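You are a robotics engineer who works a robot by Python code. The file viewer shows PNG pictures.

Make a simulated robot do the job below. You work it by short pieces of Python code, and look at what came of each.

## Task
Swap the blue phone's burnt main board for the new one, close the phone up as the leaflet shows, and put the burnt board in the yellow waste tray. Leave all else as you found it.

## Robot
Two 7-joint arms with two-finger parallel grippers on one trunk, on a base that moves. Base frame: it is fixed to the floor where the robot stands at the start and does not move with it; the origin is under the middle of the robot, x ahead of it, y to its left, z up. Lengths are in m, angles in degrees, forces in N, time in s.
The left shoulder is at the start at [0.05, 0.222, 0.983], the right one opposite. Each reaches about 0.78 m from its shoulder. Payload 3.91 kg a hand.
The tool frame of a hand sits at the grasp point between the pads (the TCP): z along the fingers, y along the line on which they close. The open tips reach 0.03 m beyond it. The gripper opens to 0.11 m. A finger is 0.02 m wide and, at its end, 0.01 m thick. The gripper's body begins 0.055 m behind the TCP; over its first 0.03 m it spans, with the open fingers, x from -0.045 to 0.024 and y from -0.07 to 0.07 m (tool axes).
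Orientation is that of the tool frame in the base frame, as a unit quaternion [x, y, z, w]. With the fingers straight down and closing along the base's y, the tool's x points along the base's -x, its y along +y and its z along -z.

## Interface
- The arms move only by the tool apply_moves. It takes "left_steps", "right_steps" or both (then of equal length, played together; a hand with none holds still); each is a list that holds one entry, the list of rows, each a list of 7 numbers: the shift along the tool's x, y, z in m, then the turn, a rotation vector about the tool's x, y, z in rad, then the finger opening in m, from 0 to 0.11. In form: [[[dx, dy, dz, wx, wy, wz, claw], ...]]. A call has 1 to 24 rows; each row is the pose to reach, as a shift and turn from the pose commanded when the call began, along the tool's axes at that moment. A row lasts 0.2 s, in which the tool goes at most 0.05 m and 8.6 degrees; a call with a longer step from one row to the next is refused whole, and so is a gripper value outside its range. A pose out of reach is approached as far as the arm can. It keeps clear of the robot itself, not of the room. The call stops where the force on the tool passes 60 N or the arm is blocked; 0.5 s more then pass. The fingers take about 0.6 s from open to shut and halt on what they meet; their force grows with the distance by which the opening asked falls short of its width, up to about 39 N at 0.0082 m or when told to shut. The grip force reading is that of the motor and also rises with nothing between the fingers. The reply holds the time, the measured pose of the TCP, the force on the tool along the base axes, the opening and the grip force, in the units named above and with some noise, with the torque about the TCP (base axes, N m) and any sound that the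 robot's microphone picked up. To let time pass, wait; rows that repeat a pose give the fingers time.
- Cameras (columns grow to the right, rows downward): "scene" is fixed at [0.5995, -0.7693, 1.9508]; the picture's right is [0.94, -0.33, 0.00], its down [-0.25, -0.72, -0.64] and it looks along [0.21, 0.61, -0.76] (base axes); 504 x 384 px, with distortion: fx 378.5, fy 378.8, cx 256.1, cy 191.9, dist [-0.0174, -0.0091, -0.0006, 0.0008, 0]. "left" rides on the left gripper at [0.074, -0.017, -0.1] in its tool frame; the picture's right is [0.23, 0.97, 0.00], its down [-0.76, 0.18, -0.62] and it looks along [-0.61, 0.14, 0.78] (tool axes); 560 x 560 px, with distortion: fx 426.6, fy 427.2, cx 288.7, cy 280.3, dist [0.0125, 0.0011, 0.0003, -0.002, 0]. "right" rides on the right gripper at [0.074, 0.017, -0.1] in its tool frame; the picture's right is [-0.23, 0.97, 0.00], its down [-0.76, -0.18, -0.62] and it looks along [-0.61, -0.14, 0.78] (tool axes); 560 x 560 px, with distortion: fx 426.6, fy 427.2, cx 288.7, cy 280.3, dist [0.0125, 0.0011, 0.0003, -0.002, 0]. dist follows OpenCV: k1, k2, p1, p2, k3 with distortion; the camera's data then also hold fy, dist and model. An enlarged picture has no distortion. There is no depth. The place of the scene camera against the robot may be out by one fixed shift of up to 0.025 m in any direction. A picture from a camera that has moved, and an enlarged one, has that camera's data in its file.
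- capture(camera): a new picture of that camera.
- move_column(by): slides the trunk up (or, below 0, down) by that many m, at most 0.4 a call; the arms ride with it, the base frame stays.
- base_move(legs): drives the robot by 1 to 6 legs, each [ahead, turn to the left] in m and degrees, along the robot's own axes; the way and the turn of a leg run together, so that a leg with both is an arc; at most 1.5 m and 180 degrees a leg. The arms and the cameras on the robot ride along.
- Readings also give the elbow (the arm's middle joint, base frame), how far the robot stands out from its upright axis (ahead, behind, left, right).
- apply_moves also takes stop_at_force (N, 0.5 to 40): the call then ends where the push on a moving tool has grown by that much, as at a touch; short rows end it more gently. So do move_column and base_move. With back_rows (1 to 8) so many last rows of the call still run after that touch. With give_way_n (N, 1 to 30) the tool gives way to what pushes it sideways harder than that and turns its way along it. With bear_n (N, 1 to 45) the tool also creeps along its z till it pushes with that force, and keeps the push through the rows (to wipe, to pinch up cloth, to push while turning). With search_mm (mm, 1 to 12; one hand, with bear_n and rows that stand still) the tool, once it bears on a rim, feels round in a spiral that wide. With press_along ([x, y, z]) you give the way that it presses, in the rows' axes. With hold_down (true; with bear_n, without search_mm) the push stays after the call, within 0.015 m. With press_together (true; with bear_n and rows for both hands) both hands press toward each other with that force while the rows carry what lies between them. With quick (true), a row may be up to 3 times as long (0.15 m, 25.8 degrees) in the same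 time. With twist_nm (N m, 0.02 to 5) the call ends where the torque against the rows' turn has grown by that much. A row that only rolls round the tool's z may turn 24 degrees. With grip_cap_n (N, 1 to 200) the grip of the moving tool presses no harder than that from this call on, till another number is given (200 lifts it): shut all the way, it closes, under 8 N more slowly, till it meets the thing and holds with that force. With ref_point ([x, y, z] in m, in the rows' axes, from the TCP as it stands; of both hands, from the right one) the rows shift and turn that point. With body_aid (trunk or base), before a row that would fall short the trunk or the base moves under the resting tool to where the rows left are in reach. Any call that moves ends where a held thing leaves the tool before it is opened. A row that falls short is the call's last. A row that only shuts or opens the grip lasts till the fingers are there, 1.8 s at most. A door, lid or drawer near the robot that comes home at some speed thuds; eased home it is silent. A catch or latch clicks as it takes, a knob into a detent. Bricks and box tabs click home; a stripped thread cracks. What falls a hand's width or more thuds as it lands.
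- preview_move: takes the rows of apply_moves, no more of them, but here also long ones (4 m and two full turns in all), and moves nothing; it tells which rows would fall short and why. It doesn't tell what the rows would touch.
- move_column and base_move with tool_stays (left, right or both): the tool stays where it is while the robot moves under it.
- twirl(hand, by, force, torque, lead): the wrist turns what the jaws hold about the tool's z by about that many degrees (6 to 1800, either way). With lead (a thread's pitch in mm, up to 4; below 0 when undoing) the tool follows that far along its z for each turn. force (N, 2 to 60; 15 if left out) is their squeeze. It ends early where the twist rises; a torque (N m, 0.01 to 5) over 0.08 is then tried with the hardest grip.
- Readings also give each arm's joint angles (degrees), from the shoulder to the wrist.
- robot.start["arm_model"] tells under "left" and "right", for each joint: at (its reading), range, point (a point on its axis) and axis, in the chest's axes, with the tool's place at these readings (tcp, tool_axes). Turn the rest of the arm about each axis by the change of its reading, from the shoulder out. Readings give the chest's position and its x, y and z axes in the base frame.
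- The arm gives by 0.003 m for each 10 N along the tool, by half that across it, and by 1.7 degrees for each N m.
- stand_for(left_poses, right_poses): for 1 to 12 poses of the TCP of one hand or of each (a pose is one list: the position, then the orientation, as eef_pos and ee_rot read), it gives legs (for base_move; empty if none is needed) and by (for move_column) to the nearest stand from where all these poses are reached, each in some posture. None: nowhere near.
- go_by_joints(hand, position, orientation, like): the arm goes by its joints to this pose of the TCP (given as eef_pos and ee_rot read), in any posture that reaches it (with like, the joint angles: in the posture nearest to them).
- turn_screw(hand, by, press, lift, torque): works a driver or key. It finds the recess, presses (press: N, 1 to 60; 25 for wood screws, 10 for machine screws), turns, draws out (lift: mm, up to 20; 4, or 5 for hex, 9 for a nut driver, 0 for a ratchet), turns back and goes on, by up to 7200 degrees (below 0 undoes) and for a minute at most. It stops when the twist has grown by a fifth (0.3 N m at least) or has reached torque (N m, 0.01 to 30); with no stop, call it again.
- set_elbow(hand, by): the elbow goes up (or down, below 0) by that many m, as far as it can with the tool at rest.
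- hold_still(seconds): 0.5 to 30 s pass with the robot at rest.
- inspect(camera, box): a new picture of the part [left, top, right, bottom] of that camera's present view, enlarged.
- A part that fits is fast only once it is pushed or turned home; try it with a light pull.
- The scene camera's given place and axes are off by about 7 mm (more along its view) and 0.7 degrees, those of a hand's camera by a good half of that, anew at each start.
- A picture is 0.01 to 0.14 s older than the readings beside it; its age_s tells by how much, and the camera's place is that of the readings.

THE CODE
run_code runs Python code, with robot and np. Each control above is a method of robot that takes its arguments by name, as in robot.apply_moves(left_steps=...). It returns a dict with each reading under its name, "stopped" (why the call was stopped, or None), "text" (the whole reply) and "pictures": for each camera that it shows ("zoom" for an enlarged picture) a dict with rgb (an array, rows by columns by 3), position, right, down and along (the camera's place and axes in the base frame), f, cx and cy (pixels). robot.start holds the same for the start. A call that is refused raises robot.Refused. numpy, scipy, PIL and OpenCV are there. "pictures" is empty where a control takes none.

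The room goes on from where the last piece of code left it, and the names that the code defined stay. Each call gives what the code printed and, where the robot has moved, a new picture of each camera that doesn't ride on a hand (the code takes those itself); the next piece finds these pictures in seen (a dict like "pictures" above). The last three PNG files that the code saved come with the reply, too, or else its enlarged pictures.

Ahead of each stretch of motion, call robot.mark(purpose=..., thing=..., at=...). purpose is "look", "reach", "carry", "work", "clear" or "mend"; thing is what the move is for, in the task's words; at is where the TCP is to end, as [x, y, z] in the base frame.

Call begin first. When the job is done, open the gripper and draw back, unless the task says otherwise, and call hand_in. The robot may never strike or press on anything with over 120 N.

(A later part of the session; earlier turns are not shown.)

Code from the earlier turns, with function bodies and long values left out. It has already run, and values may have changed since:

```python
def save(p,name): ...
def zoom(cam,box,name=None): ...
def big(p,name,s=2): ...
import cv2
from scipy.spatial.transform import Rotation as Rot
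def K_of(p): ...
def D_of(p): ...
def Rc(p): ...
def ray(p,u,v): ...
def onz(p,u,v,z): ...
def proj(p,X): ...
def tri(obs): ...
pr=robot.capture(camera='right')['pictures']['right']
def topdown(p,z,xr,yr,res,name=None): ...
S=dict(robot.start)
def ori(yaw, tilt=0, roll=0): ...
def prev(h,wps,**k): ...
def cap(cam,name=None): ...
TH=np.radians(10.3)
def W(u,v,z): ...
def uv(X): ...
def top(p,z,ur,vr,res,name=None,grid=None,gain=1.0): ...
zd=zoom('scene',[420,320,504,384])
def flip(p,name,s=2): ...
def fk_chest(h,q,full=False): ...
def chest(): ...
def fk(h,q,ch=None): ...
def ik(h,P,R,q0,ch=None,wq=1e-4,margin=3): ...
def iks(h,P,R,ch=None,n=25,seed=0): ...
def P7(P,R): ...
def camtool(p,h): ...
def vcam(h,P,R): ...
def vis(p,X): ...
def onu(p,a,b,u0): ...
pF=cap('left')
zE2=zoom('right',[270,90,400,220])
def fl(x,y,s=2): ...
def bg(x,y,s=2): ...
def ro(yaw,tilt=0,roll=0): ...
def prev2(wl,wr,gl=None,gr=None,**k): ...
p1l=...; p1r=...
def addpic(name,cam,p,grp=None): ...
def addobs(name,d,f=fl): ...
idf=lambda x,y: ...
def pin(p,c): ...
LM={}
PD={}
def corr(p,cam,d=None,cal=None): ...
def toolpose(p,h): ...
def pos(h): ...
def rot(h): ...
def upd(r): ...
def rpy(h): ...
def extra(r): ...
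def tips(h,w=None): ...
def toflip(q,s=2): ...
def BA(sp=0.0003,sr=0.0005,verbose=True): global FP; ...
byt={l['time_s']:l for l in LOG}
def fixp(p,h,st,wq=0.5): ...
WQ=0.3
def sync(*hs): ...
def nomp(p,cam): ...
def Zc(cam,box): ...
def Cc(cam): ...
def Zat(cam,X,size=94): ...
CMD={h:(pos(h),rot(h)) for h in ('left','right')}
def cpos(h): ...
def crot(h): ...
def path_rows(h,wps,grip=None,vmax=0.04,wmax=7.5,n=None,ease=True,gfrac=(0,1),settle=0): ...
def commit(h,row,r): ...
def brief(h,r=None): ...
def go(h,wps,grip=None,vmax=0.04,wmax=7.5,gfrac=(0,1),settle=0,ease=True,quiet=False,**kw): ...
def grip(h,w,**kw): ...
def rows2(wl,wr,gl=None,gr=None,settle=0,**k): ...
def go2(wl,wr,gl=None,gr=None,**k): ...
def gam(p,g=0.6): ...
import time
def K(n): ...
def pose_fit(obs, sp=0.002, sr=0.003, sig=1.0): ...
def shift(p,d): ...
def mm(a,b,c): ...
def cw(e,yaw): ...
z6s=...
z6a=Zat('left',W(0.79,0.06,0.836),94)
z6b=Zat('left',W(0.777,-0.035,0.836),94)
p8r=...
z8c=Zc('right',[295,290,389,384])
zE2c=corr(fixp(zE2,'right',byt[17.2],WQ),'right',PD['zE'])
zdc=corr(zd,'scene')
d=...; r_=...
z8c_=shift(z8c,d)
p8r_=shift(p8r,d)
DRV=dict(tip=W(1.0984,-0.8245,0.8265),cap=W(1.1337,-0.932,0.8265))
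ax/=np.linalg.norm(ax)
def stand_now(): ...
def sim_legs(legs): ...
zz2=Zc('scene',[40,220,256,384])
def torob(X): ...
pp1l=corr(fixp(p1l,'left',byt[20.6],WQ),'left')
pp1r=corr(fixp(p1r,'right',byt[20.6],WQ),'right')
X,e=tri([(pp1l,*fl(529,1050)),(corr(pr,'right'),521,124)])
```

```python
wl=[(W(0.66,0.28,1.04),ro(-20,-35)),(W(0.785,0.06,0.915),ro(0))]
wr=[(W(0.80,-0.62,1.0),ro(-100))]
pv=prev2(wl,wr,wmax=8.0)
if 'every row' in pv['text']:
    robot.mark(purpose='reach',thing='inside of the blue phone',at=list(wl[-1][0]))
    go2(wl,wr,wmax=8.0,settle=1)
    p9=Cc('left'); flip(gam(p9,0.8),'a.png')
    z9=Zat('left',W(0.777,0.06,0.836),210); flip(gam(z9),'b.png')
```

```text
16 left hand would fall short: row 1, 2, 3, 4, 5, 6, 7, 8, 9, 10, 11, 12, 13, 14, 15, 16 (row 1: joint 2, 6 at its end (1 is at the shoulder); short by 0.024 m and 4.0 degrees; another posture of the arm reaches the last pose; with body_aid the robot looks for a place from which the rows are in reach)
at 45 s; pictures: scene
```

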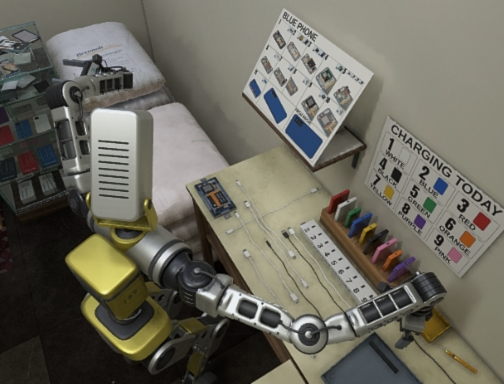

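```python
def chest_at(u,v,th,z=1.081): return W(u,v,z),Rot.from_euler('z',th+np.degrees(TH),degrees=True).as_matrix()
CH2=chest_at(0.44,-0.305,35)
for n,P,R in [('0',W(0.78,0.06,0.867),ro(0)),('-90',W(0.78,0.06,0.867),ro(-90)),('hand',W(0.70,-0.17,1.02),ro(-65,80))]:
    print(n)
    for m,q in iks('left',P,R,ch=CH2,n=24)[:9]: print('  ',round(m),q.round(0),uv(fk('left',q,CH2)[2][3]))
for wl in ([(W(0.58,0.30,1.05),ro(-50,-25)),(W(0.785,0.06,0.915),ro(0))],[(W(0.55,0.34,1.08),ro(-47,-40)),(W(0.68,0.18,0.97),ro(-35,0)),(W(0.785,0.06,0.915),ro(0))]):
    prev('left',wl,wmax=8)
```

```text
0
   16 [  83.   27.  -85.   86.  -96.   92. -156.] [0.5089 0.1585 1.0501]
   15 [  99.   26. -108.   86.  -81.   77. -157.] [0.5144 0.154  1.1194]
   15 [  80.   27.  -80.   86. -100.   95. -157.] [0.5088 0.1563 1.0355]
   15 [  75.   26.  -74.   86. -104.   99. -157.] [0.5094 0.1519 1.0171]
   13 [  72.   25.  -69.   86.   73. -102.   22.] [0.5102 0.1473 1.0031]
   3 [  62.   20.  -54.   86.   60. -112.   17.] [0.5161 0.1243 0.9594]
   3 [  62.   20.  -53.   86.   60. -112.   17.] [0.5163 0.1235 0.9583]
   3 [  62.   20.  -53.   86.   60. -112.   17.] [0.5163 0.1235 0.9583]
   3 [  62.   20.  -53.   86.   60. -112.   17.] [0.5163 0.1235 0.9583]
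-90
   18 [ 113.   19. -129.   86.  -64.   63.  109.] [0.5275 0.1269 1.1798]
   15 [ 115.   17. -132.   86.  120.  -60.  -73.] [0.5309 0.1191 1.1905]
   8 [  67.   23.  -61.   86.   67. -107.  -70.] [0.5125 0.1374 0.9807]
   5 [  64.   21.  -57.   86.   63. -110.  -72.] [0.5145 0.1297 0.9674]
   3 [  62.   20.  -53.   86.   60. -112.  -73.] [0.5162 0.1236 0.9583]
   3 [  62.   20.  -53.   86. -120.  112.  107.] [0.5163 0.1236 0.9584]
   3 [ 121.   10. -144.   86.  -46.   53.  100.] [0.5437 0.0885 1.2203]
hand
   14 [ 103.   45. -111.  130.   14.   17.   73.] [0.4196 0.1931 1.1259]
   14 [ 21.  -3. -16. 130.  82. -93. -29.] [ 0.4679 -0.0387  0.8112]
   14 [ 24.   6. -21. 130.  86. -83. -27.] [0.4527 0.0069 0.8185]
   14 [ 30.  19. -29. 130.  92. -69. -27.] [0.4343 0.0666 0.8432]
   14 [ 31.  20. -30. 130.  93. -68. -27.] [0.4323 0.0735 0.8473]
   14 [ 117.   40. -126.  130. -133.  -23. -137.] [0.431  0.1764 1.1796]
   14 [ 117.   40. -126.  130. -134.  -23. -136.] [0.4307 0.177  1.1782]
   14 [ 116.   40. -125.  130. -136.  -23. -135.] [0.4298 0.1785 1.1747]
   13 [ 124.   35. -134.  130.   59.   29.   33.] [0.4402 0.1599 1.2109]
19 left hand would fall short: row 19 (row 19: joint 1, 2 at its end (1 is at the shoulder); short by 0.02 m and 3.0 degrees; another posture of the arm reaches the last pose; with body_aid the robot looks for a place from which the rows are in reach)
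19 left hand would fall short: row 19 (row 19: joint 1, 2 at its end (1 is at the shoulder); short by 0.017 m and 3.0 degrees; another posture of the arm reaches the last pose; with body_aid the robot looks for a place from which the rows are in reach)
at 45 s; pictures: scene
```

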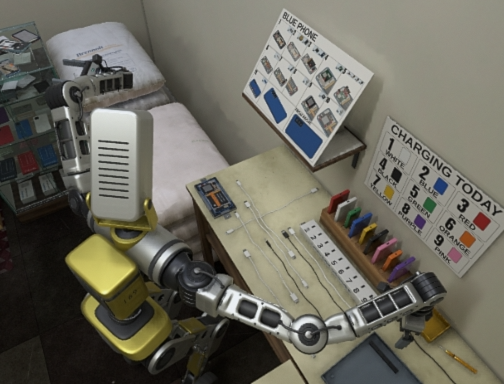

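```python
def jpath(h,q1,q0=None,n=9):
    q0=np.array(q0 if q0 is not None else S[h+'_joint angles'])
    for s in np.linspace(0,1,n):
        P,R,pts=fk(h,q0+(q1-q0)*s); print(round(s,2),'tcp',uv(P).round(3),'tip',uv(P+R[:,2]*0.03)[2].round(3),'elb',uv(pts[3]).round(2),'wr',uv(pts[5]).round(2))
PT=W(0.785,0.06,0.925); RT=ro(0)
q1,e=ik('left',PT,RT,[95,45,-95,90,92,-85,20],wq=1e-3); print(q1,e); jpath('left',q1)
```

```text
[ 97.9342  33.8421 -94.1257  96.3759  96.6205 -89.548   40.1883] 0.0015461124546751583
0.0 tcp [0.46  0.461 1.222] tip 1.227 elb [0.42 0.2  1.3 ] wr [0.63 0.37 1.19]
0.12 tcp [0.343 0.481 1.149] tip 1.145 elb [0.34 0.22 1.27] wr [0.52 0.42 1.18]
0.25 tcp [0.296 0.475 1.032] tip 1.018 elb [0.27 0.24 1.22] wr [0.46 0.44 1.12]
0.38 tcp [0.327 0.446 0.912] tip 0.891 elb [0.25 0.26 1.14] wr [0.46 0.44 1.04]
0.5 tcp [0.422 0.396 0.827] tip 0.801 elb [0.28 0.28 1.08] wr [0.52 0.41 0.99]
0.62 tcp [0.546 0.327 0.796] tip 0.768 elb [0.33 0.29 1.03] wr [0.61 0.35 0.97]
0.75 tcp [0.662 0.242 0.817] tip 0.788 elb [0.41 0.29 1.03] wr [0.7  0.27 1.  ]
0.88 tcp [0.744 0.148 0.868] tip 0.839 elb [0.49 0.27 1.05] wr [0.76 0.17 1.06]
1.0 tcp [0.785 0.06  0.925] tip 0.895 elb [0.55 0.23 1.11] wr [0.78 0.06 1.11]
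at 45 s; pictures: none, as the robot has not moved
```

```python
def gbj(h,P,R,like):
    r=upd(robot.go_by_joints(hand=h,position=[float(x) for x in P],orientation=[float(x) for x in R.as_quat()],like=[float(x) for x in like]))
    CMD[h]=(np.array(P),R) if not r['stopped'] else (pos(h),rot(h)); brief(h); extra(r); return r
PT=W(0.75,0.12,0.99); RT=ro(0,-8)
q1,e=ik('left',PT,RT,[110,45,-100,90,100,-85,20],wq=1e-3); print(q1,e)
robot.mark(purpose='reach',thing='inside of the blue phone',at=list(W(0.785,0.06,0.915)))
try:
    gbj('left',PT,RT,q1)
except robot.Refused as ex: print('refused',ex)
```

```text
[ 111.5654   39.5441 -102.0374   92.2668  110.4557  -98.2883   29.4504] 0.0010267771446198348
left t 49.4 uvz [0.7507 0.119  0.9904] err [ 0.7 -1.   0.4] ytr [ 0.   -7.82  0.06] F [ 0.2 -0.7 -0.5] w 0.11 ff 0.0 J [ 108   40  -97   92  108 -101   31] stop None
at 49 s; pictures: scene
```

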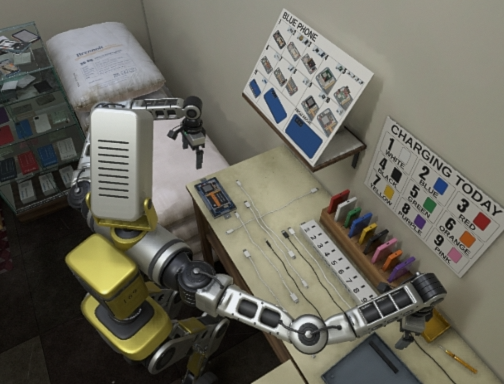

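```python
p9a=Zat('left',W(0.777,0.015,0.836),300)
wl=[(W(0.775,0.05,0.905),ro(0))]
wr=[(W(0.80,-0.62,1.0),ro(-100))]
pv=prev2(wl,wr,wmax=8.0)
if 'every row' in pv['text']:
    go2(wl,wr,wmax=8.0,settle=1)
    p9=Cc('left'); flip(gam(p9,0.8),'a.png')
    z9=Zat('left',W(0.777,0.06,0.836),210); flip(gam(z9),'b.png'); flip(gam(p9a),'c.png')
```

```text
8 every row is in reach
left t 51.5 uvz [0.7764 0.049  0.906 ] err [ 1.4 -1.   1. ] ytr [-0.17 -0.22 -0.25] F [-0.2  0.4  0.9] w 0.11 ff 0.1 J [ 100   34 -100   99   98  -84   43] stop None
right t 51.5 uvz [ 0.803  -0.6209  1.0014] err [ 3.  -0.9  1.4] ytr [-99.93   0.26  -0.13] F [-0.5  0.2 -0.7] w 0.11 ff 0.1 J [ 69 118 -56 114 -75 100 -58] stop None
at 51 s; pictures: scene, a.png, b.png, c.png
```

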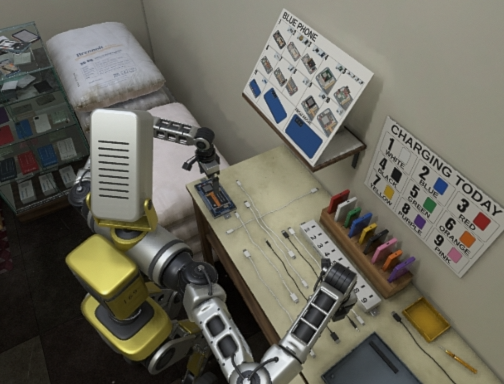

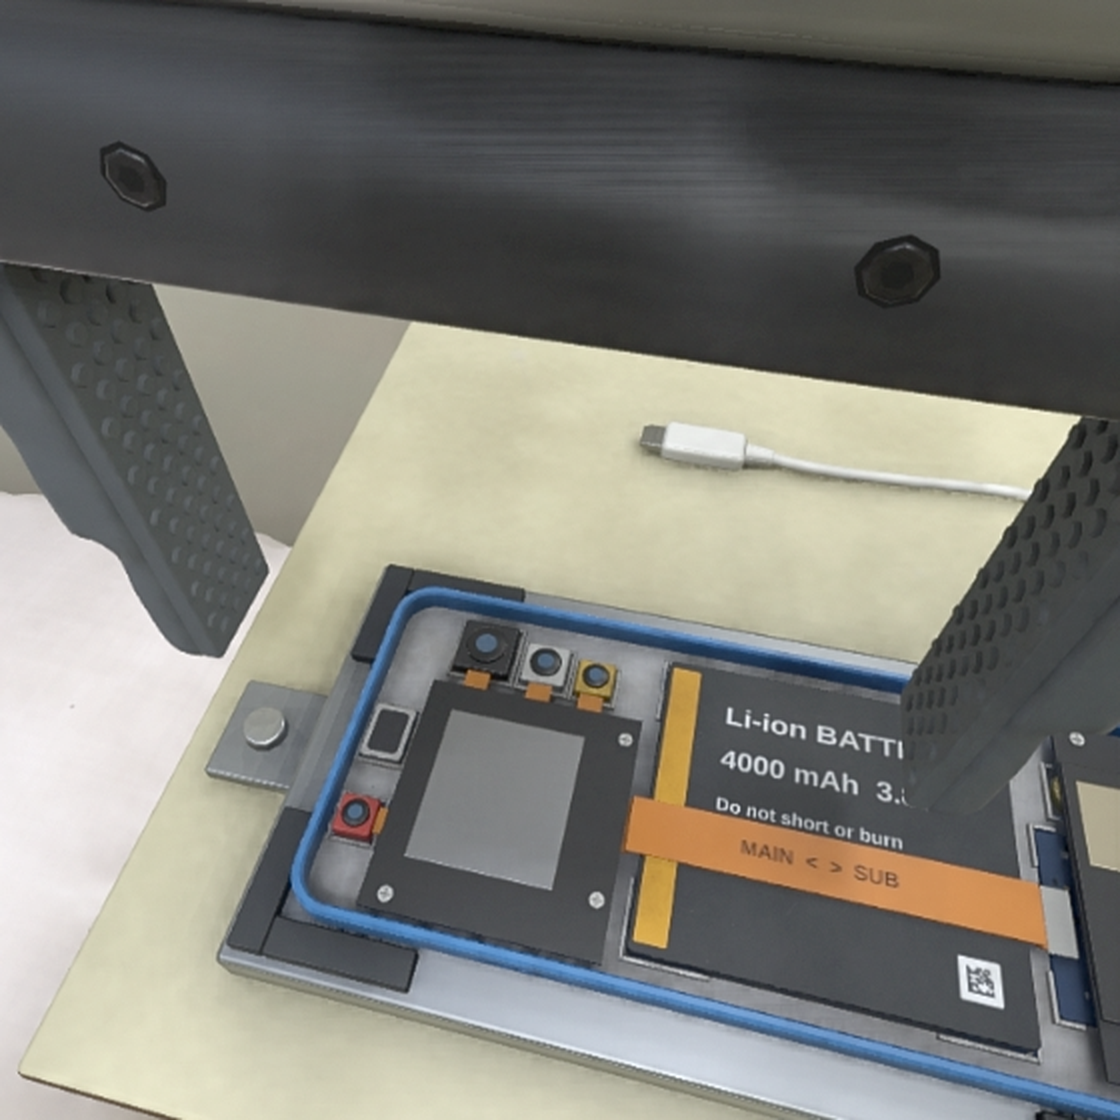

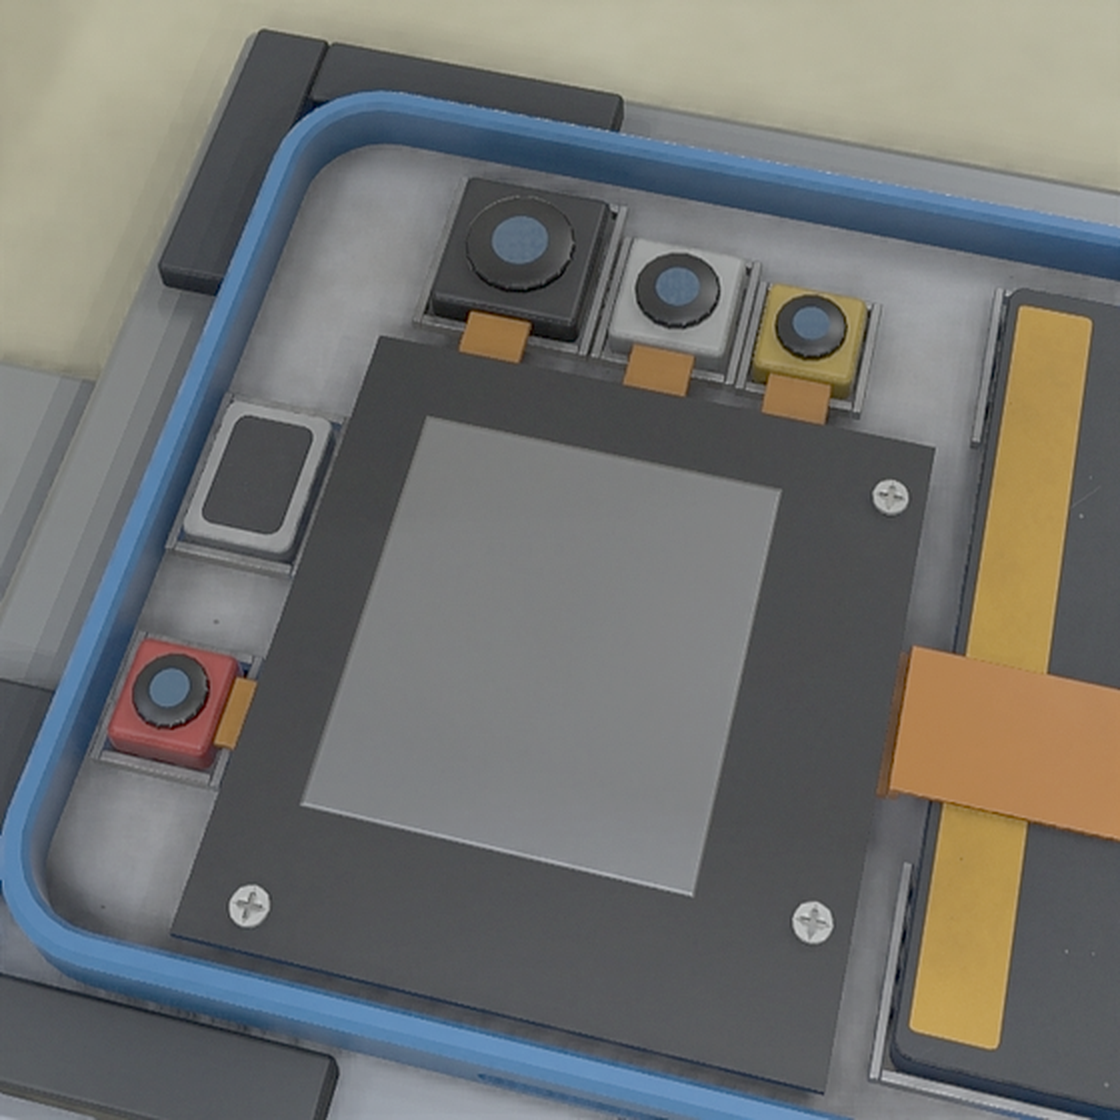

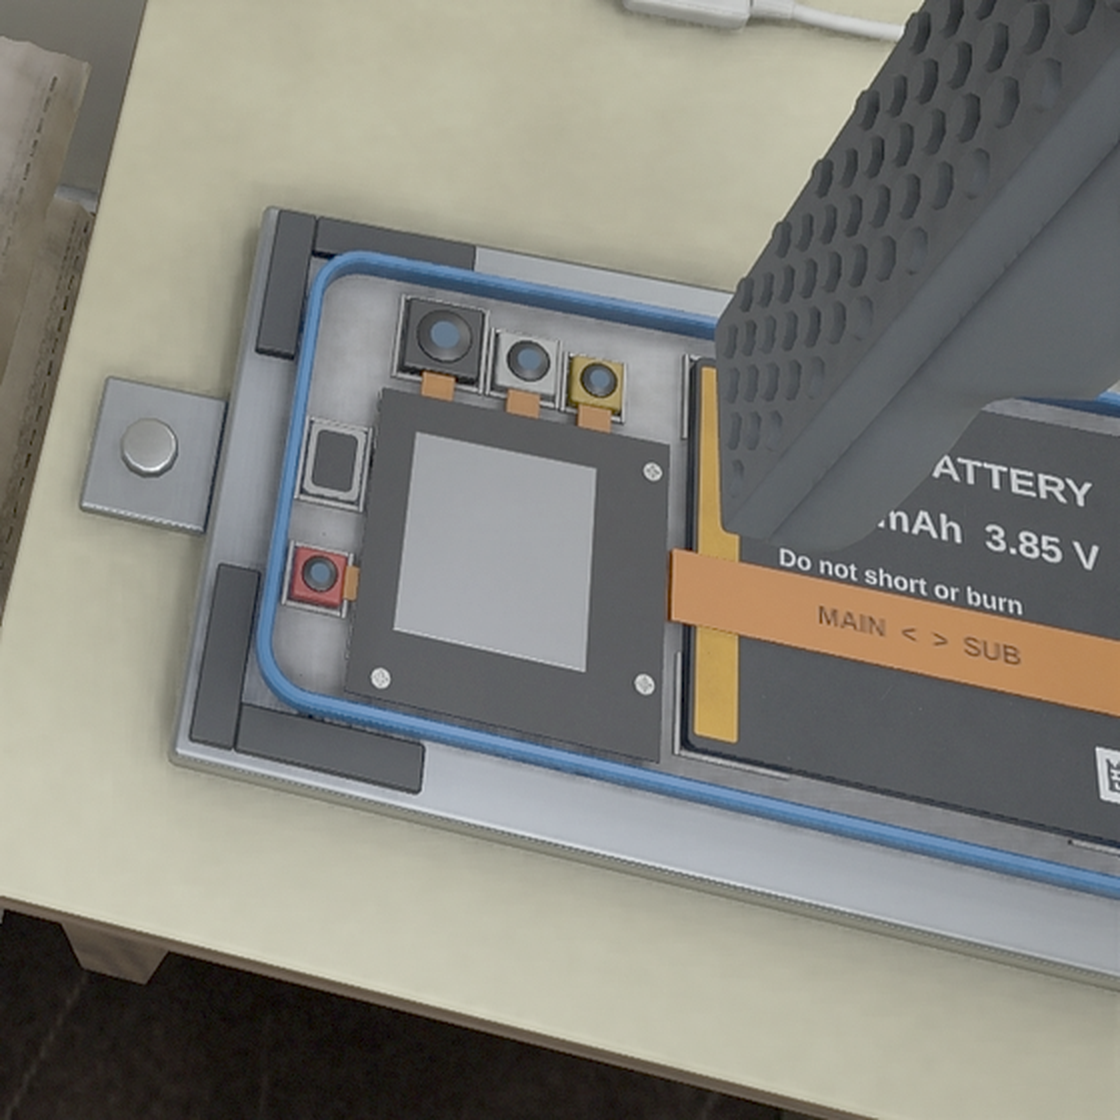

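```python
def hires(cam,pts,pad=25,tile=94,scale=None):
    base=Cc(cam); q=np.atleast_2d(proj(base,pts)); Wd,Hd=(504,384) if cam=='scene' else (560,560)
    l,t=np.clip(q.min(0)-pad,0,[Wd,Hd]).astype(int); r_,b=np.clip(q.max(0)+pad,0,[Wd,Hd]).astype(int)
    tx=tile if cam!='scene' else tile-10; ty=int(tx*Hd/Wd)
    nx=max(1,int(np.ceil((r_-l-8)/(tx-8)))); ny=max(1,int(np.ceil((b-t-8)/(ty-8))))
    xs=np.clip(np.linspace(l,r_-tx,nx) if nx>1 else [(l+r_-tx)/2],0,Wd-tx).astype(int); ys=np.clip(np.linspace(t,b-ty,ny) if ny>1 else [(t+b-ty)/2],0,Hd-ty).astype(int)
    T=[zoom(cam,[int(x),int(y),int(x+tx),int(y+ty)]) for y in ys for x in xs]
    F=float(np.mean([p['f'] for p in T]))
    ext=np.array([[-p['cx']/p['f']*F,-p['cy']/p['f']*F,(p['rgb'].shape[1]-1-p['cx'])/p['f']*F,(p['rgb'].shape[0]-1-p['cy'])/p['f']*F] for p in T])
    x0,y0=np.floor(ext[:,:2].min(0)); x1,y1=np.ceil(ext[:,2:].max(0)); sz=(int(x1-x0+1),int(y1-y0+1))
    acc=np.zeros((sz[1],sz[0],3),np.float32); ws=np.zeros((sz[1],sz[0]),np.float32)
    for p in T:
        s=F/p['f']; M=np.array([[s,0,-p['cx']*s-x0],[0,s,-p['cy']*s-y0]])
        h_,w_=p['rgb'].shape[:2]; wy=np.minimum(np.arange(h_),np.arange(h_)[::-1]); wx=np.minimum(np.arange(w_),np.arange(w_)[::-1])
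        wt=(np.clip(np.minimum.outer(wy,wx),0.01,30)).astype(np.float32)
        wi=cv2.warpAffine(wt,M,sz); acc+=cv2.warpAffine(p['rgb'].astype(np.float32),M,sz,flags=cv2.INTER_CUBIC,borderMode=cv2.BORDER_REPLICATE)*wi[...,None]; ws+=wi
    p=dict(T[0]); p.update(rgb=np.clip(acc/np.maximum(ws,1e-6)[...,None],0,255).astype(np.uint8),f=F,cx=-x0,cy=-y0)
    p=nomp(p,cam); q=corr(p,cam); q['nom']=p; q['cam']=cam; return q
def box3(u0,u1,v0,v1,z=0.836): return [W(u,v,z) for u in(u0,u1) for v in (v0,v1)]
t0=time.time(); H9=hires('left',box3(0.73,0.825,-0.07,0.12),pad=5); print(H9['rgb'].shape,time.time()-t0)
top(H9,0.8377,[0.735,0.82],[0.015,0.10],0.00007,'a.png',grid=0.005,gain=1.6)
top(H9,0.8365,[0.735,0.82],[-0.07,0.015],0.00007,'b.png',grid=0.005,gain=1.6)
top(H9,0.8384,[0.741,0.751],[0.07,0.08],0.00001,'c.png',gain=1.3);
```

```text
(1756, 3001, 3) 50.11374831199646
at 51 s; pictures: a.png, b.png, c.png
```

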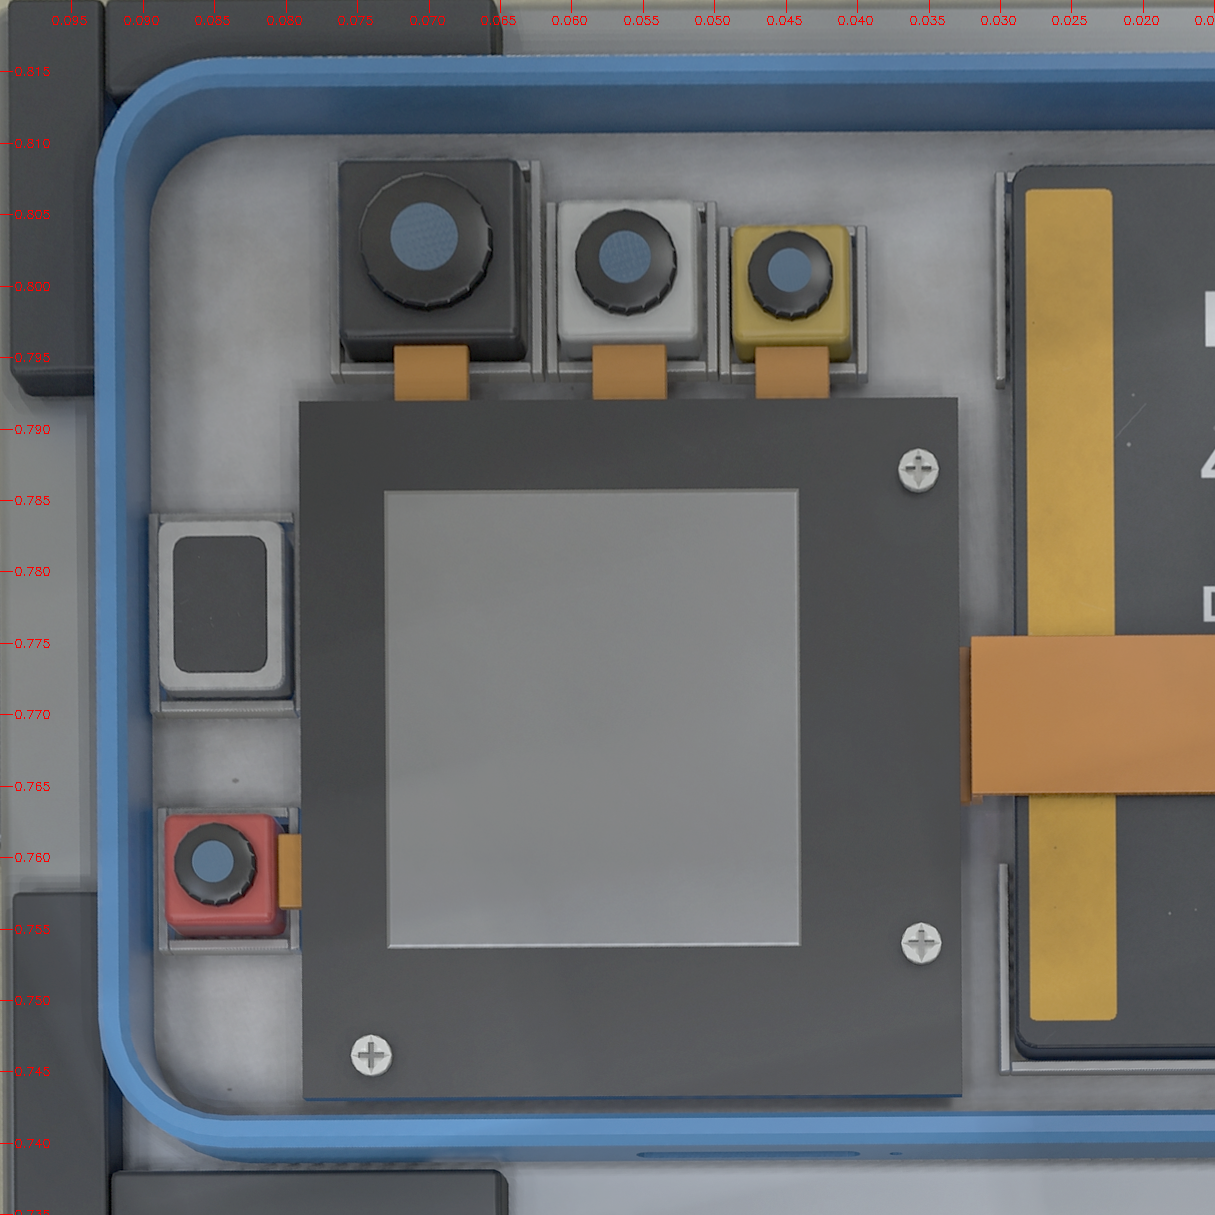

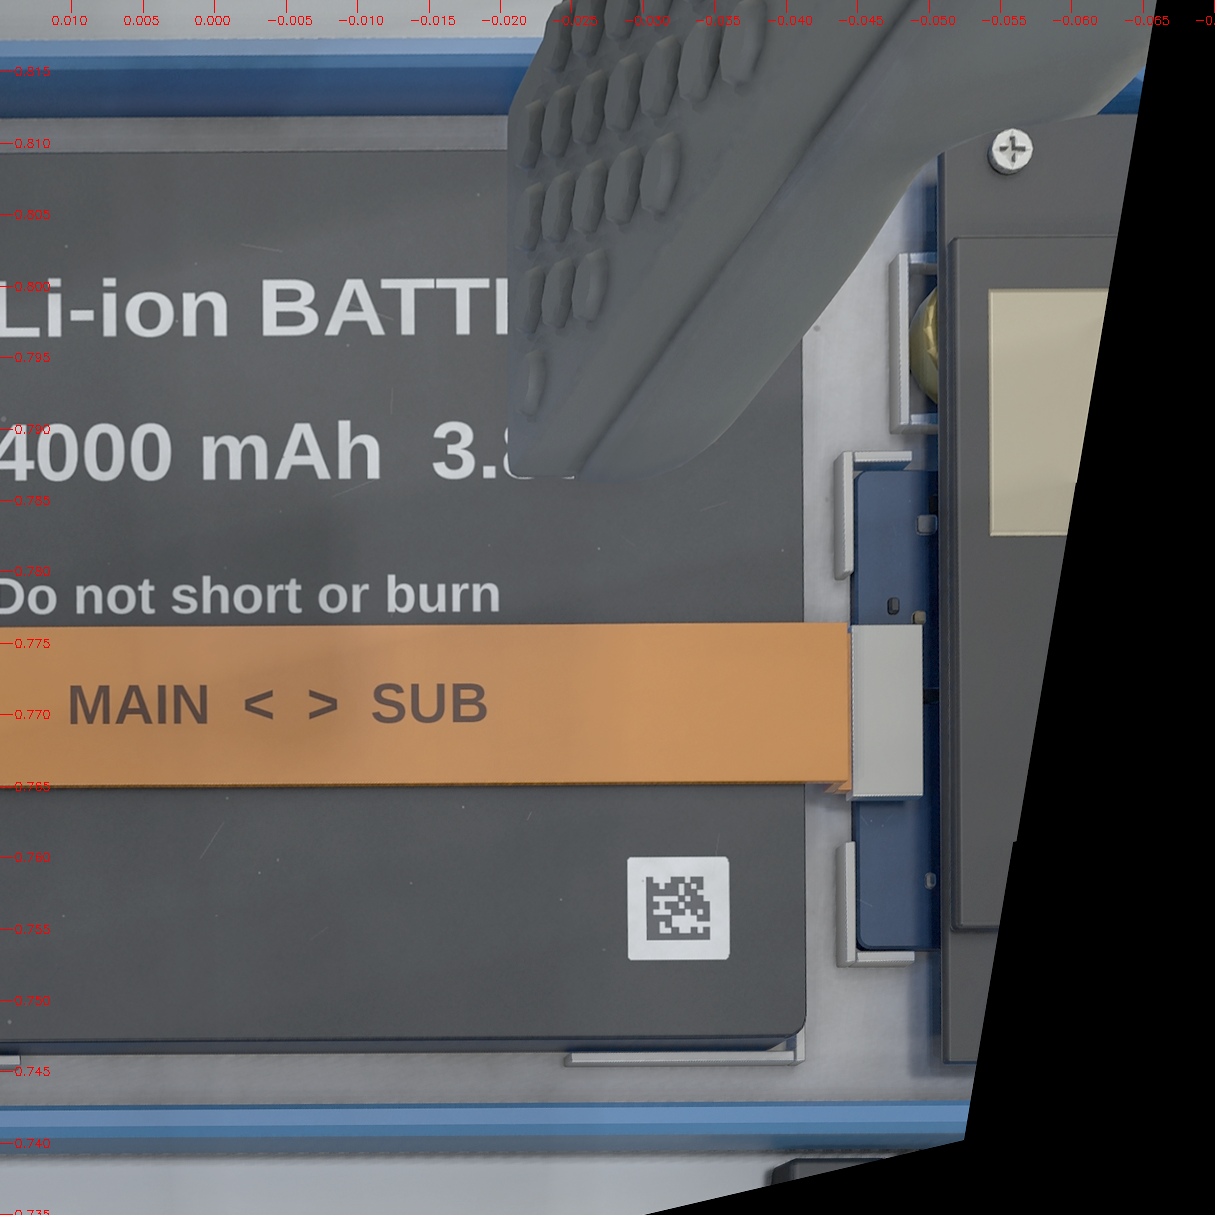

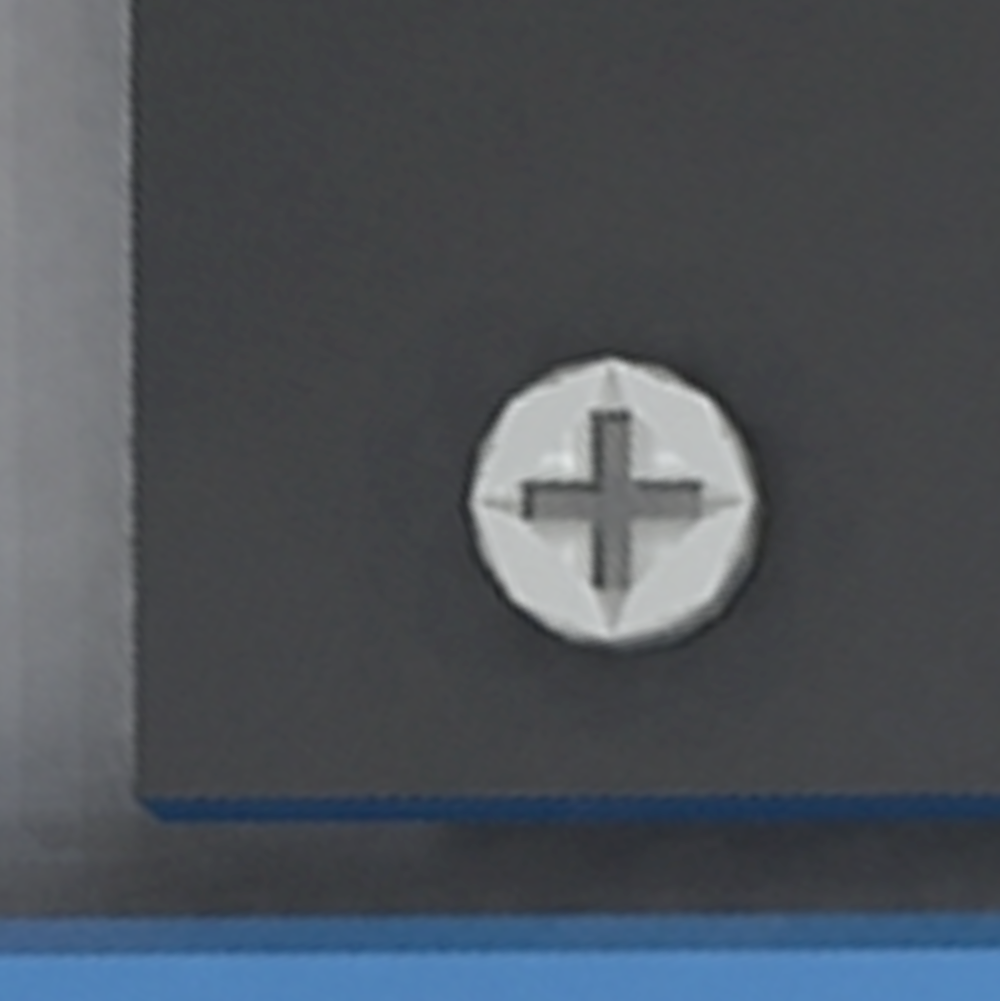

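```python
def rectf(p,z,ur,vr,res): return lambda x,y: tuple(proj(p,W(ur[1]-y*res,vr[1]-x*res,z)))
addpic('H9','left',H9['nom'],'9l'); addpic('p9','left',p9['nom'],'9l')
addobs('H9',dict(scr1=(371,1055),scr2=(921,943),scr3=(918,469),g1=(385,491),g2=(388,945),g3=(801,944),g4=(798,489),sh1=(299,402),sh2=(303,1098),sh3=(962,1094),sh4=(958,398),cM=(424,236),cW=(624,256),cY=(790,269),cR=(213,861),fx1=(971,637),fx2=(972,793),y1=(1026,190),y4=(1112,188),y2=(1030,1020),y3=(1117,1020),tM1=(394,346),tM2=(468,345),ear=(220,604)),rectf(H9,0.8377,[0.735,0.82],[0.015,0.10],7e-5))
addobs('H9',dict(fx4=(847,622),fx3=(847,781),qr=(678,908),scr4=(1013,148),cn=(922,795)),rectf(H9,0.8365,[0.735,0.82],[-0.07,0.015],7e-5))
addobs('p9',dict(boltL=(264,725),corner=(19,1073)))
addpic('z6a','left',z6a['nom'],'7l'); addpic('z6b','left',z6b['nom'],'7l')
addobs('z6a',dict(scr1=(894,840),scr3=(806,451),g1=(486,628),g2=(820,798),g3=(1072,655),g4=(745,496),sh1=(364,628),sh2=(877,891),sh4=(777,422),cM=(342,517),cW=(485,468),cY=(596,424),cR=(639,823),fx1=(950,492),fx2=(1063,546),y1=(679,342),y4=(727,320),tM1=(379,585),tM2=(428,562),ear=(439,742),boltL=(134,1012)))
addobs('z6b',dict(scr2=(274,906),g3=(202,954),sh3=(405,957),fx1=(81,792),fx2=(194,843),fx3=(729,551),fx4=(629,506),y2=(388,908),y3=(434,883),qr=(742,633),scr4=(401,351),scr5=(961,570),cn=(768,547)))
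addpic('z6s','scene',z6s['nom'],'scene'); addobs('z6s',dict(scr1=(342,304),scr2=(415,374),scr3=(507,335),scr4=(695,499),scr5=(525,575),qr=(514,517),cM=(506,247),cW=(520,277),cY=(534,301),cR=(366,268)),bg)
addpic('p9a','left',p9a['nom'],'9al'); addobs('p9a',dict(scr1=(380,678),scr2=(644,684),scr3=(653,471),g1=(416,432),g2=(394,631),g3=(585,671),g4=(597,466),boltL=(149,445),cM=(444,334),cR=(319,572)))
addpic('p8r','right',p8r['nom'],'8r'); addobs('p8r',dict(H1=(673,1023),H2=(702,940),H3=(728,867),H4=(752,800),H5=(774,740),tBR=(846,336)))
addpic('z8c','right',z8c['nom'],'8r'); addobs('z8c',dict(dtip=(352,979),dring=(568,510)))
addpic('zE2','right',fixp(zE2,'right',byt[17.2],WQ),'zE'); addobs('zE2',dict(dtip=(720,446),dring=(723,288),dcap=(729,77)))
addpic('zd','scene',zd,'scene'); addobs('zd',dict(dtip=(225,303),dring=(398,425),dcap=(672,619)),bg)
t0=time.time(); BA(sp=0.0007,sr=0.0012); print(time.time()-t0)
for l in LM: print(l,(uv(LM[l])*1000).round(2))
```

```text
cost 61.452124269243676 FP [0.0096 0.0295 0.0009]
left [ 1.2199 -1.7967  5.8446] [-0.0858  0.142  -0.028 ]
right [ 0.3654 -2.7755 -1.7539] [-0.2364  0.0129  0.1859]
scene [-10.9078  -2.1685  -7.9196] [-0.1     0.7364  0.056 ]
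1l [-0.1   0.36  0.35] [-0.006 -0.009  0.015]
2l [ 0.36 -0.07 -0.08] [0.006 0.004 0.034]
2r [-0.08 -0.1  -0.45] [-0.001 -0.01   0.003]
7l [0.2  0.64 0.21] [0.002 0.007 0.015]
8r [-0.07 -0.2   0.15] [-0.052  0.001  0.004]
9al [-0.3   0.46 -0.19] [ 0.027  0.026 -0.014]
9l [-0.27  0.1  -0.39] [ 0.011 -0.     0.022]
z1r [-0.36 -0.85  0.27] [-0.031  0.005  0.013]
zA [ 0.21 -0.02  0.02] [ 0.013 -0.01   0.028]
zE [-0.09  0.4  -0.14] [ 0.067  0.012 -0.028]
zF [ 0.26 -0.55 -0.06] [-0.018 -0.019 -0.052]
zr [ 0.27 -0.24  0.27] [-0.005 -0.034 -0.018]
[('z6b', 'fx4', array([2.3, 0.6])), ('p9a', 'g2', array([0.7, 2.2]))]
[[-0.4, -0.5], [0.4, 0.7], [0.5, 0.6], [-0.7, -0.7], [0.1, 0.6], [-0.4, -0.8], [0.6, -0.5], [-0.6, 0.9], [0.3, -0.8], [0.8, -0.1], [0.3, 0.3]]
38.94492173194885
H1 [ 930.24 -719.31  829.6 ]
H2 [ 932.27 -741.21  829.76]
H3 [ 934.38 -763.04  829.81]
H4 [ 936.36 -784.95  829.87]
H5 [ 938.25 -806.75  830.16]
L1 [802.7   70.76 840.55]
L2 [801.26  56.68 840.57]
L3 [800.29  45.17 840.56]
boltL [777.02 115.66 826.95]
boltR [777.69 -90.57 826.9 ]
camBL [793.4   79.38 840.1 ]
camBR [793.44  38.75 840.09]
camTL [810.9   79.56 840.1 ]
camTR [811.22  38.82 840.12]
corner [705.43 132.92 819.02]
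nb1 [ 825.68 -960.44  829.38]
nb2 [ 828.27 -996.63  831.22]
nb3 [  786.71 -1000.83   831.81]
nb4 [ 782.97 -963.16  830.79]
tBR [  987.67 -1007.64   836.29]
tFR [  775.06 -1027.24   836.47]
cM [803.04  70.4  837.46]
cR [759.46  85.21 837.24]
cW [801.7   56.44 837.29]
cY [800.77  44.84 837.35]
cn [764.08 -49.31 836.  ]
dcap [1133.38 -929.69  827.2 ]
dring [1111.95 -865.17  826.15]
dtip [1097.97 -822.37  825.64]
ear [778.34  85.34 835.21]
fx1 [775.14  32.2  837.16]
fx2 [764.19  32.11 837.17]
fx3 [764.57 -43.43 837.32]
fx4 [775.36 -43.2  837.8 ]
g1 [785.51  73.26 836.78]
g2 [753.64  73.03 836.91]
g3 [753.79  44.12 836.77]
g4 [785.6   44.31 837.  ]
qr [755.95 -31.96 836.69]
scr1 [745.84  74.11 837.49]
scr2 [753.64  35.7  837.54]
scr3 [786.73  35.89 837.49]
scr4 [808.18 -54.7  837.75]
scr5 [748.6  -55.06 837.81]
sh1 [791.97  79.4  836.38]
sh2 [743.01  79.05 836.81]
sh3 [743.35  32.83 836.51]
sh4 [792.02  33.11 836.88]
tM1 [796.5   72.98 835.41]
tM2 [796.57  67.74 835.39]
y1 [806.74  28.33 836.63]
y2 [748.51  28.05 836.62]
y3 [748.58  21.93 836.38]
y4 [806.91  22.29 836.57]
at 51 s; pictures: none, as the robot has not moved
```

```python
def base(legs,**k):
    x,y,hd=S['robot x, y, heading']; c0,A0=chest()
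    r=upd(robot.base_move(legs=legs,**k)); c1,A1=chest()
    T=Rot.from_matrix(A1@A0.T)
    for h in CMD:
        if k.get('tool_stays') in (h,'both'): continue
        CMD[h]=(c1+T.apply(CMD[h][0]-c0),T*CMD[h][1])
    print('stand',stand_now(),'stop',r['stopped']); extra(r); brief('left'); brief('right'); return r
legs=[[-0.2,0],[0,-57.0],[0.229,70.2]]
print(sim_legs(legs)[-1])
robot.mark(purpose='reach',thing='screwdriver',at=list(W(1.11,-0.88,0.85)))
base(legs)
p10=Cc('left'); flip(gam(p10,0.8),'a.png',1); p10r=Cc('right'); flip(gam(p10r,0.8),'b.png',1)
```

```text
[ 0.4392 -0.3029 35.    ]
stand (array([ 0.4378, -0.3003]), np.float64(36.599999999999994)) stop None
left t 58.9 uvz [0.7231 0.06   0.9068] err [-0.2 -0.5  2.2] ytr [14.58  0.04 -0.16] F [-0.8 -0.9 -0.5] w 0.11 ff 0.0 J [ 100   34 -100  100   98  -84   43] stop None
right t 58.9 uvz [ 0.9207 -0.5806  0.9994] err [ 2.8  0.6 -0.1] ytr [-85.13   0.25  -0.27] F [-0.4  0.1 -0.5] w 0.11 ff 0.0 J [ 68 118 -56 114 -75 100 -58] stop None
at 59 s; pictures: scene, a.png, b.png
```

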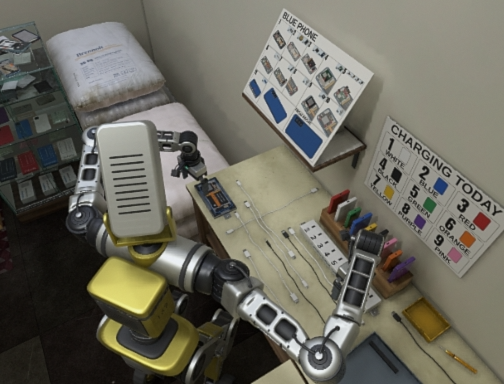

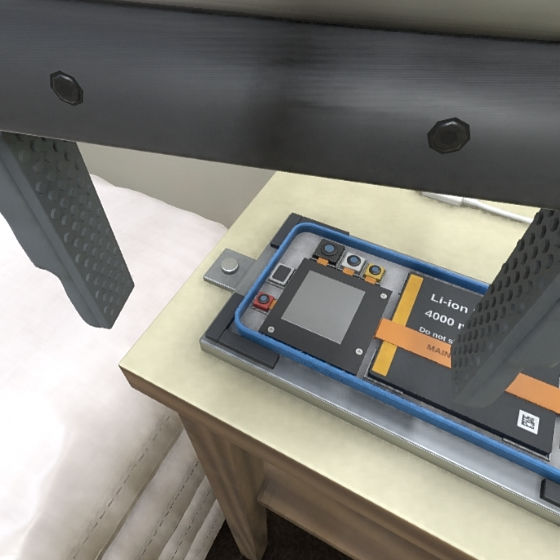

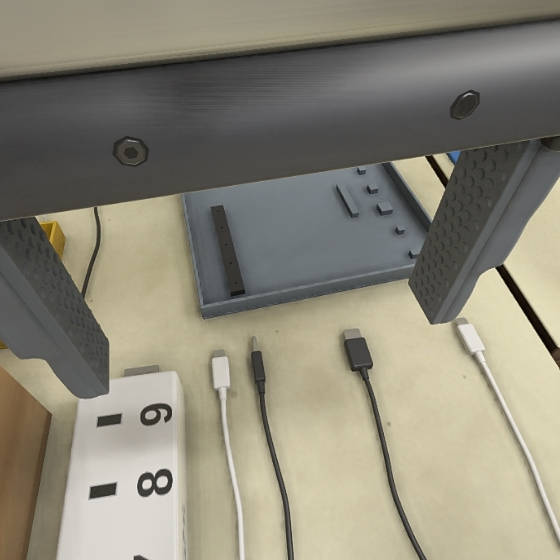

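```python
DT=W(1.098,-0.8224,0.8258); DC=W(1.1334,-0.9297,0.8262); ax=(DC-DT)/np.linalg.norm(DC-DT); DY=np.degrees(np.arctan2(uv(ax)[1],uv(ax)[0])); print(DY,np.linalg.norm(DC-DT))
def dgrasp(s,pitch,roll,d):
    R=ro(DY,pitch,roll); Rr=ro(DY,0,roll)
    corner=DT+ax*s+d*Rr.apply([0,0,1])
    return corner-R.apply([0.0097,0,0.0297]),R
BODY=np.array([[x,y,z] for x in(-0.045,0.024) for y in(-0.07,0.07) for z in(-0.055,-0.11)]+[[0.074+a,0.017+b,-0.1+c] for a in(-.018,.018) for b in (-.018,.018) for c in(-.018,.018)])
PG,RG=dgrasp(0.084,37,10,0.0035)
B=np.array([uv(PG+RG.apply(b)) for b in BODY]); print(uv(PG),B.max(0),B.min(0)); print(B[B[:,2].argsort()[:3]])
for w in(0.024,0.0105): print(w,uv(PG+RG.apply([0.0097,-w/2-0.007,0.0297])),uv(PG+RG.apply([0.0097,w/2+0.007,0.0297])))
pre=PG+W(-0.012,0.012,0.03)
wr=[(W(1.0,-0.76,0.96),ro(-76,18,6)),(pre,RG)]
prev('right',wr+[(PG,RG)])
```

```text
-71.74144400760207 0.11298942428386816
[ 1.1168 -0.894   0.8518] [ 1.1715 -0.7481  0.9771] [ 1.0125 -0.9221  0.8616]
[[ 1.0758 -0.7782  0.8616]
 [ 1.1094 -0.7671  0.8678]
 [ 1.0301 -0.8675  0.8686]]
0.024 [ 1.1071 -0.9078  0.8194] [ 1.1427 -0.8961  0.8259]
0.0105 [ 1.1134 -0.9058  0.8205] [ 1.1364 -0.8982  0.8248]
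11 every row is in reach
at 59 s; pictures: scene
```

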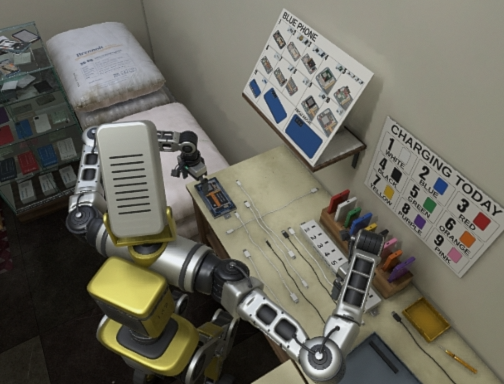

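```python
PG,RG=dgrasp(0.084,37,10,0.003)
pre=PG+W(-0.006,0.006,0.018)
wr=[(W(1.01,-0.77,0.96),ro(-76,18,6)),(pre+W(-0.015,0.015,0.02),RG),(pre,RG,0.02)]
robot.mark(purpose='reach',thing='screwdriver',at=list(PG))
go('right',wr,grip=0.024,settle=1)
p11=Cc('right'); flip(gam(p11,0.8),'a.png')
z11=Zat('right',DT+ax*0.06,330); flip(gam(z11),'b.png')
print(toflip(proj(z11,[DT,DT+ax*0.045,DC])))
big(gam(Zat('scene',DT+ax*0.07,100)),'c.png')
```

```text
right t 62.0 uvz [ 1.1135 -0.8895  0.8708] err [ 2.7 -1.5  0.5] ytr [-71.34  37.18   9.75] F [ 0.1 -0.   0. ] w 0.0238 ff 0.0 J [  58   94  -82   43 -103   50 -107] stop None
[[ 849.5503 1346.6177]
 [ 603.9638  780.6407]
 [ 453.9995  435.0343]]
at 62 s; pictures: scene, a.png, b.png, c.png
```

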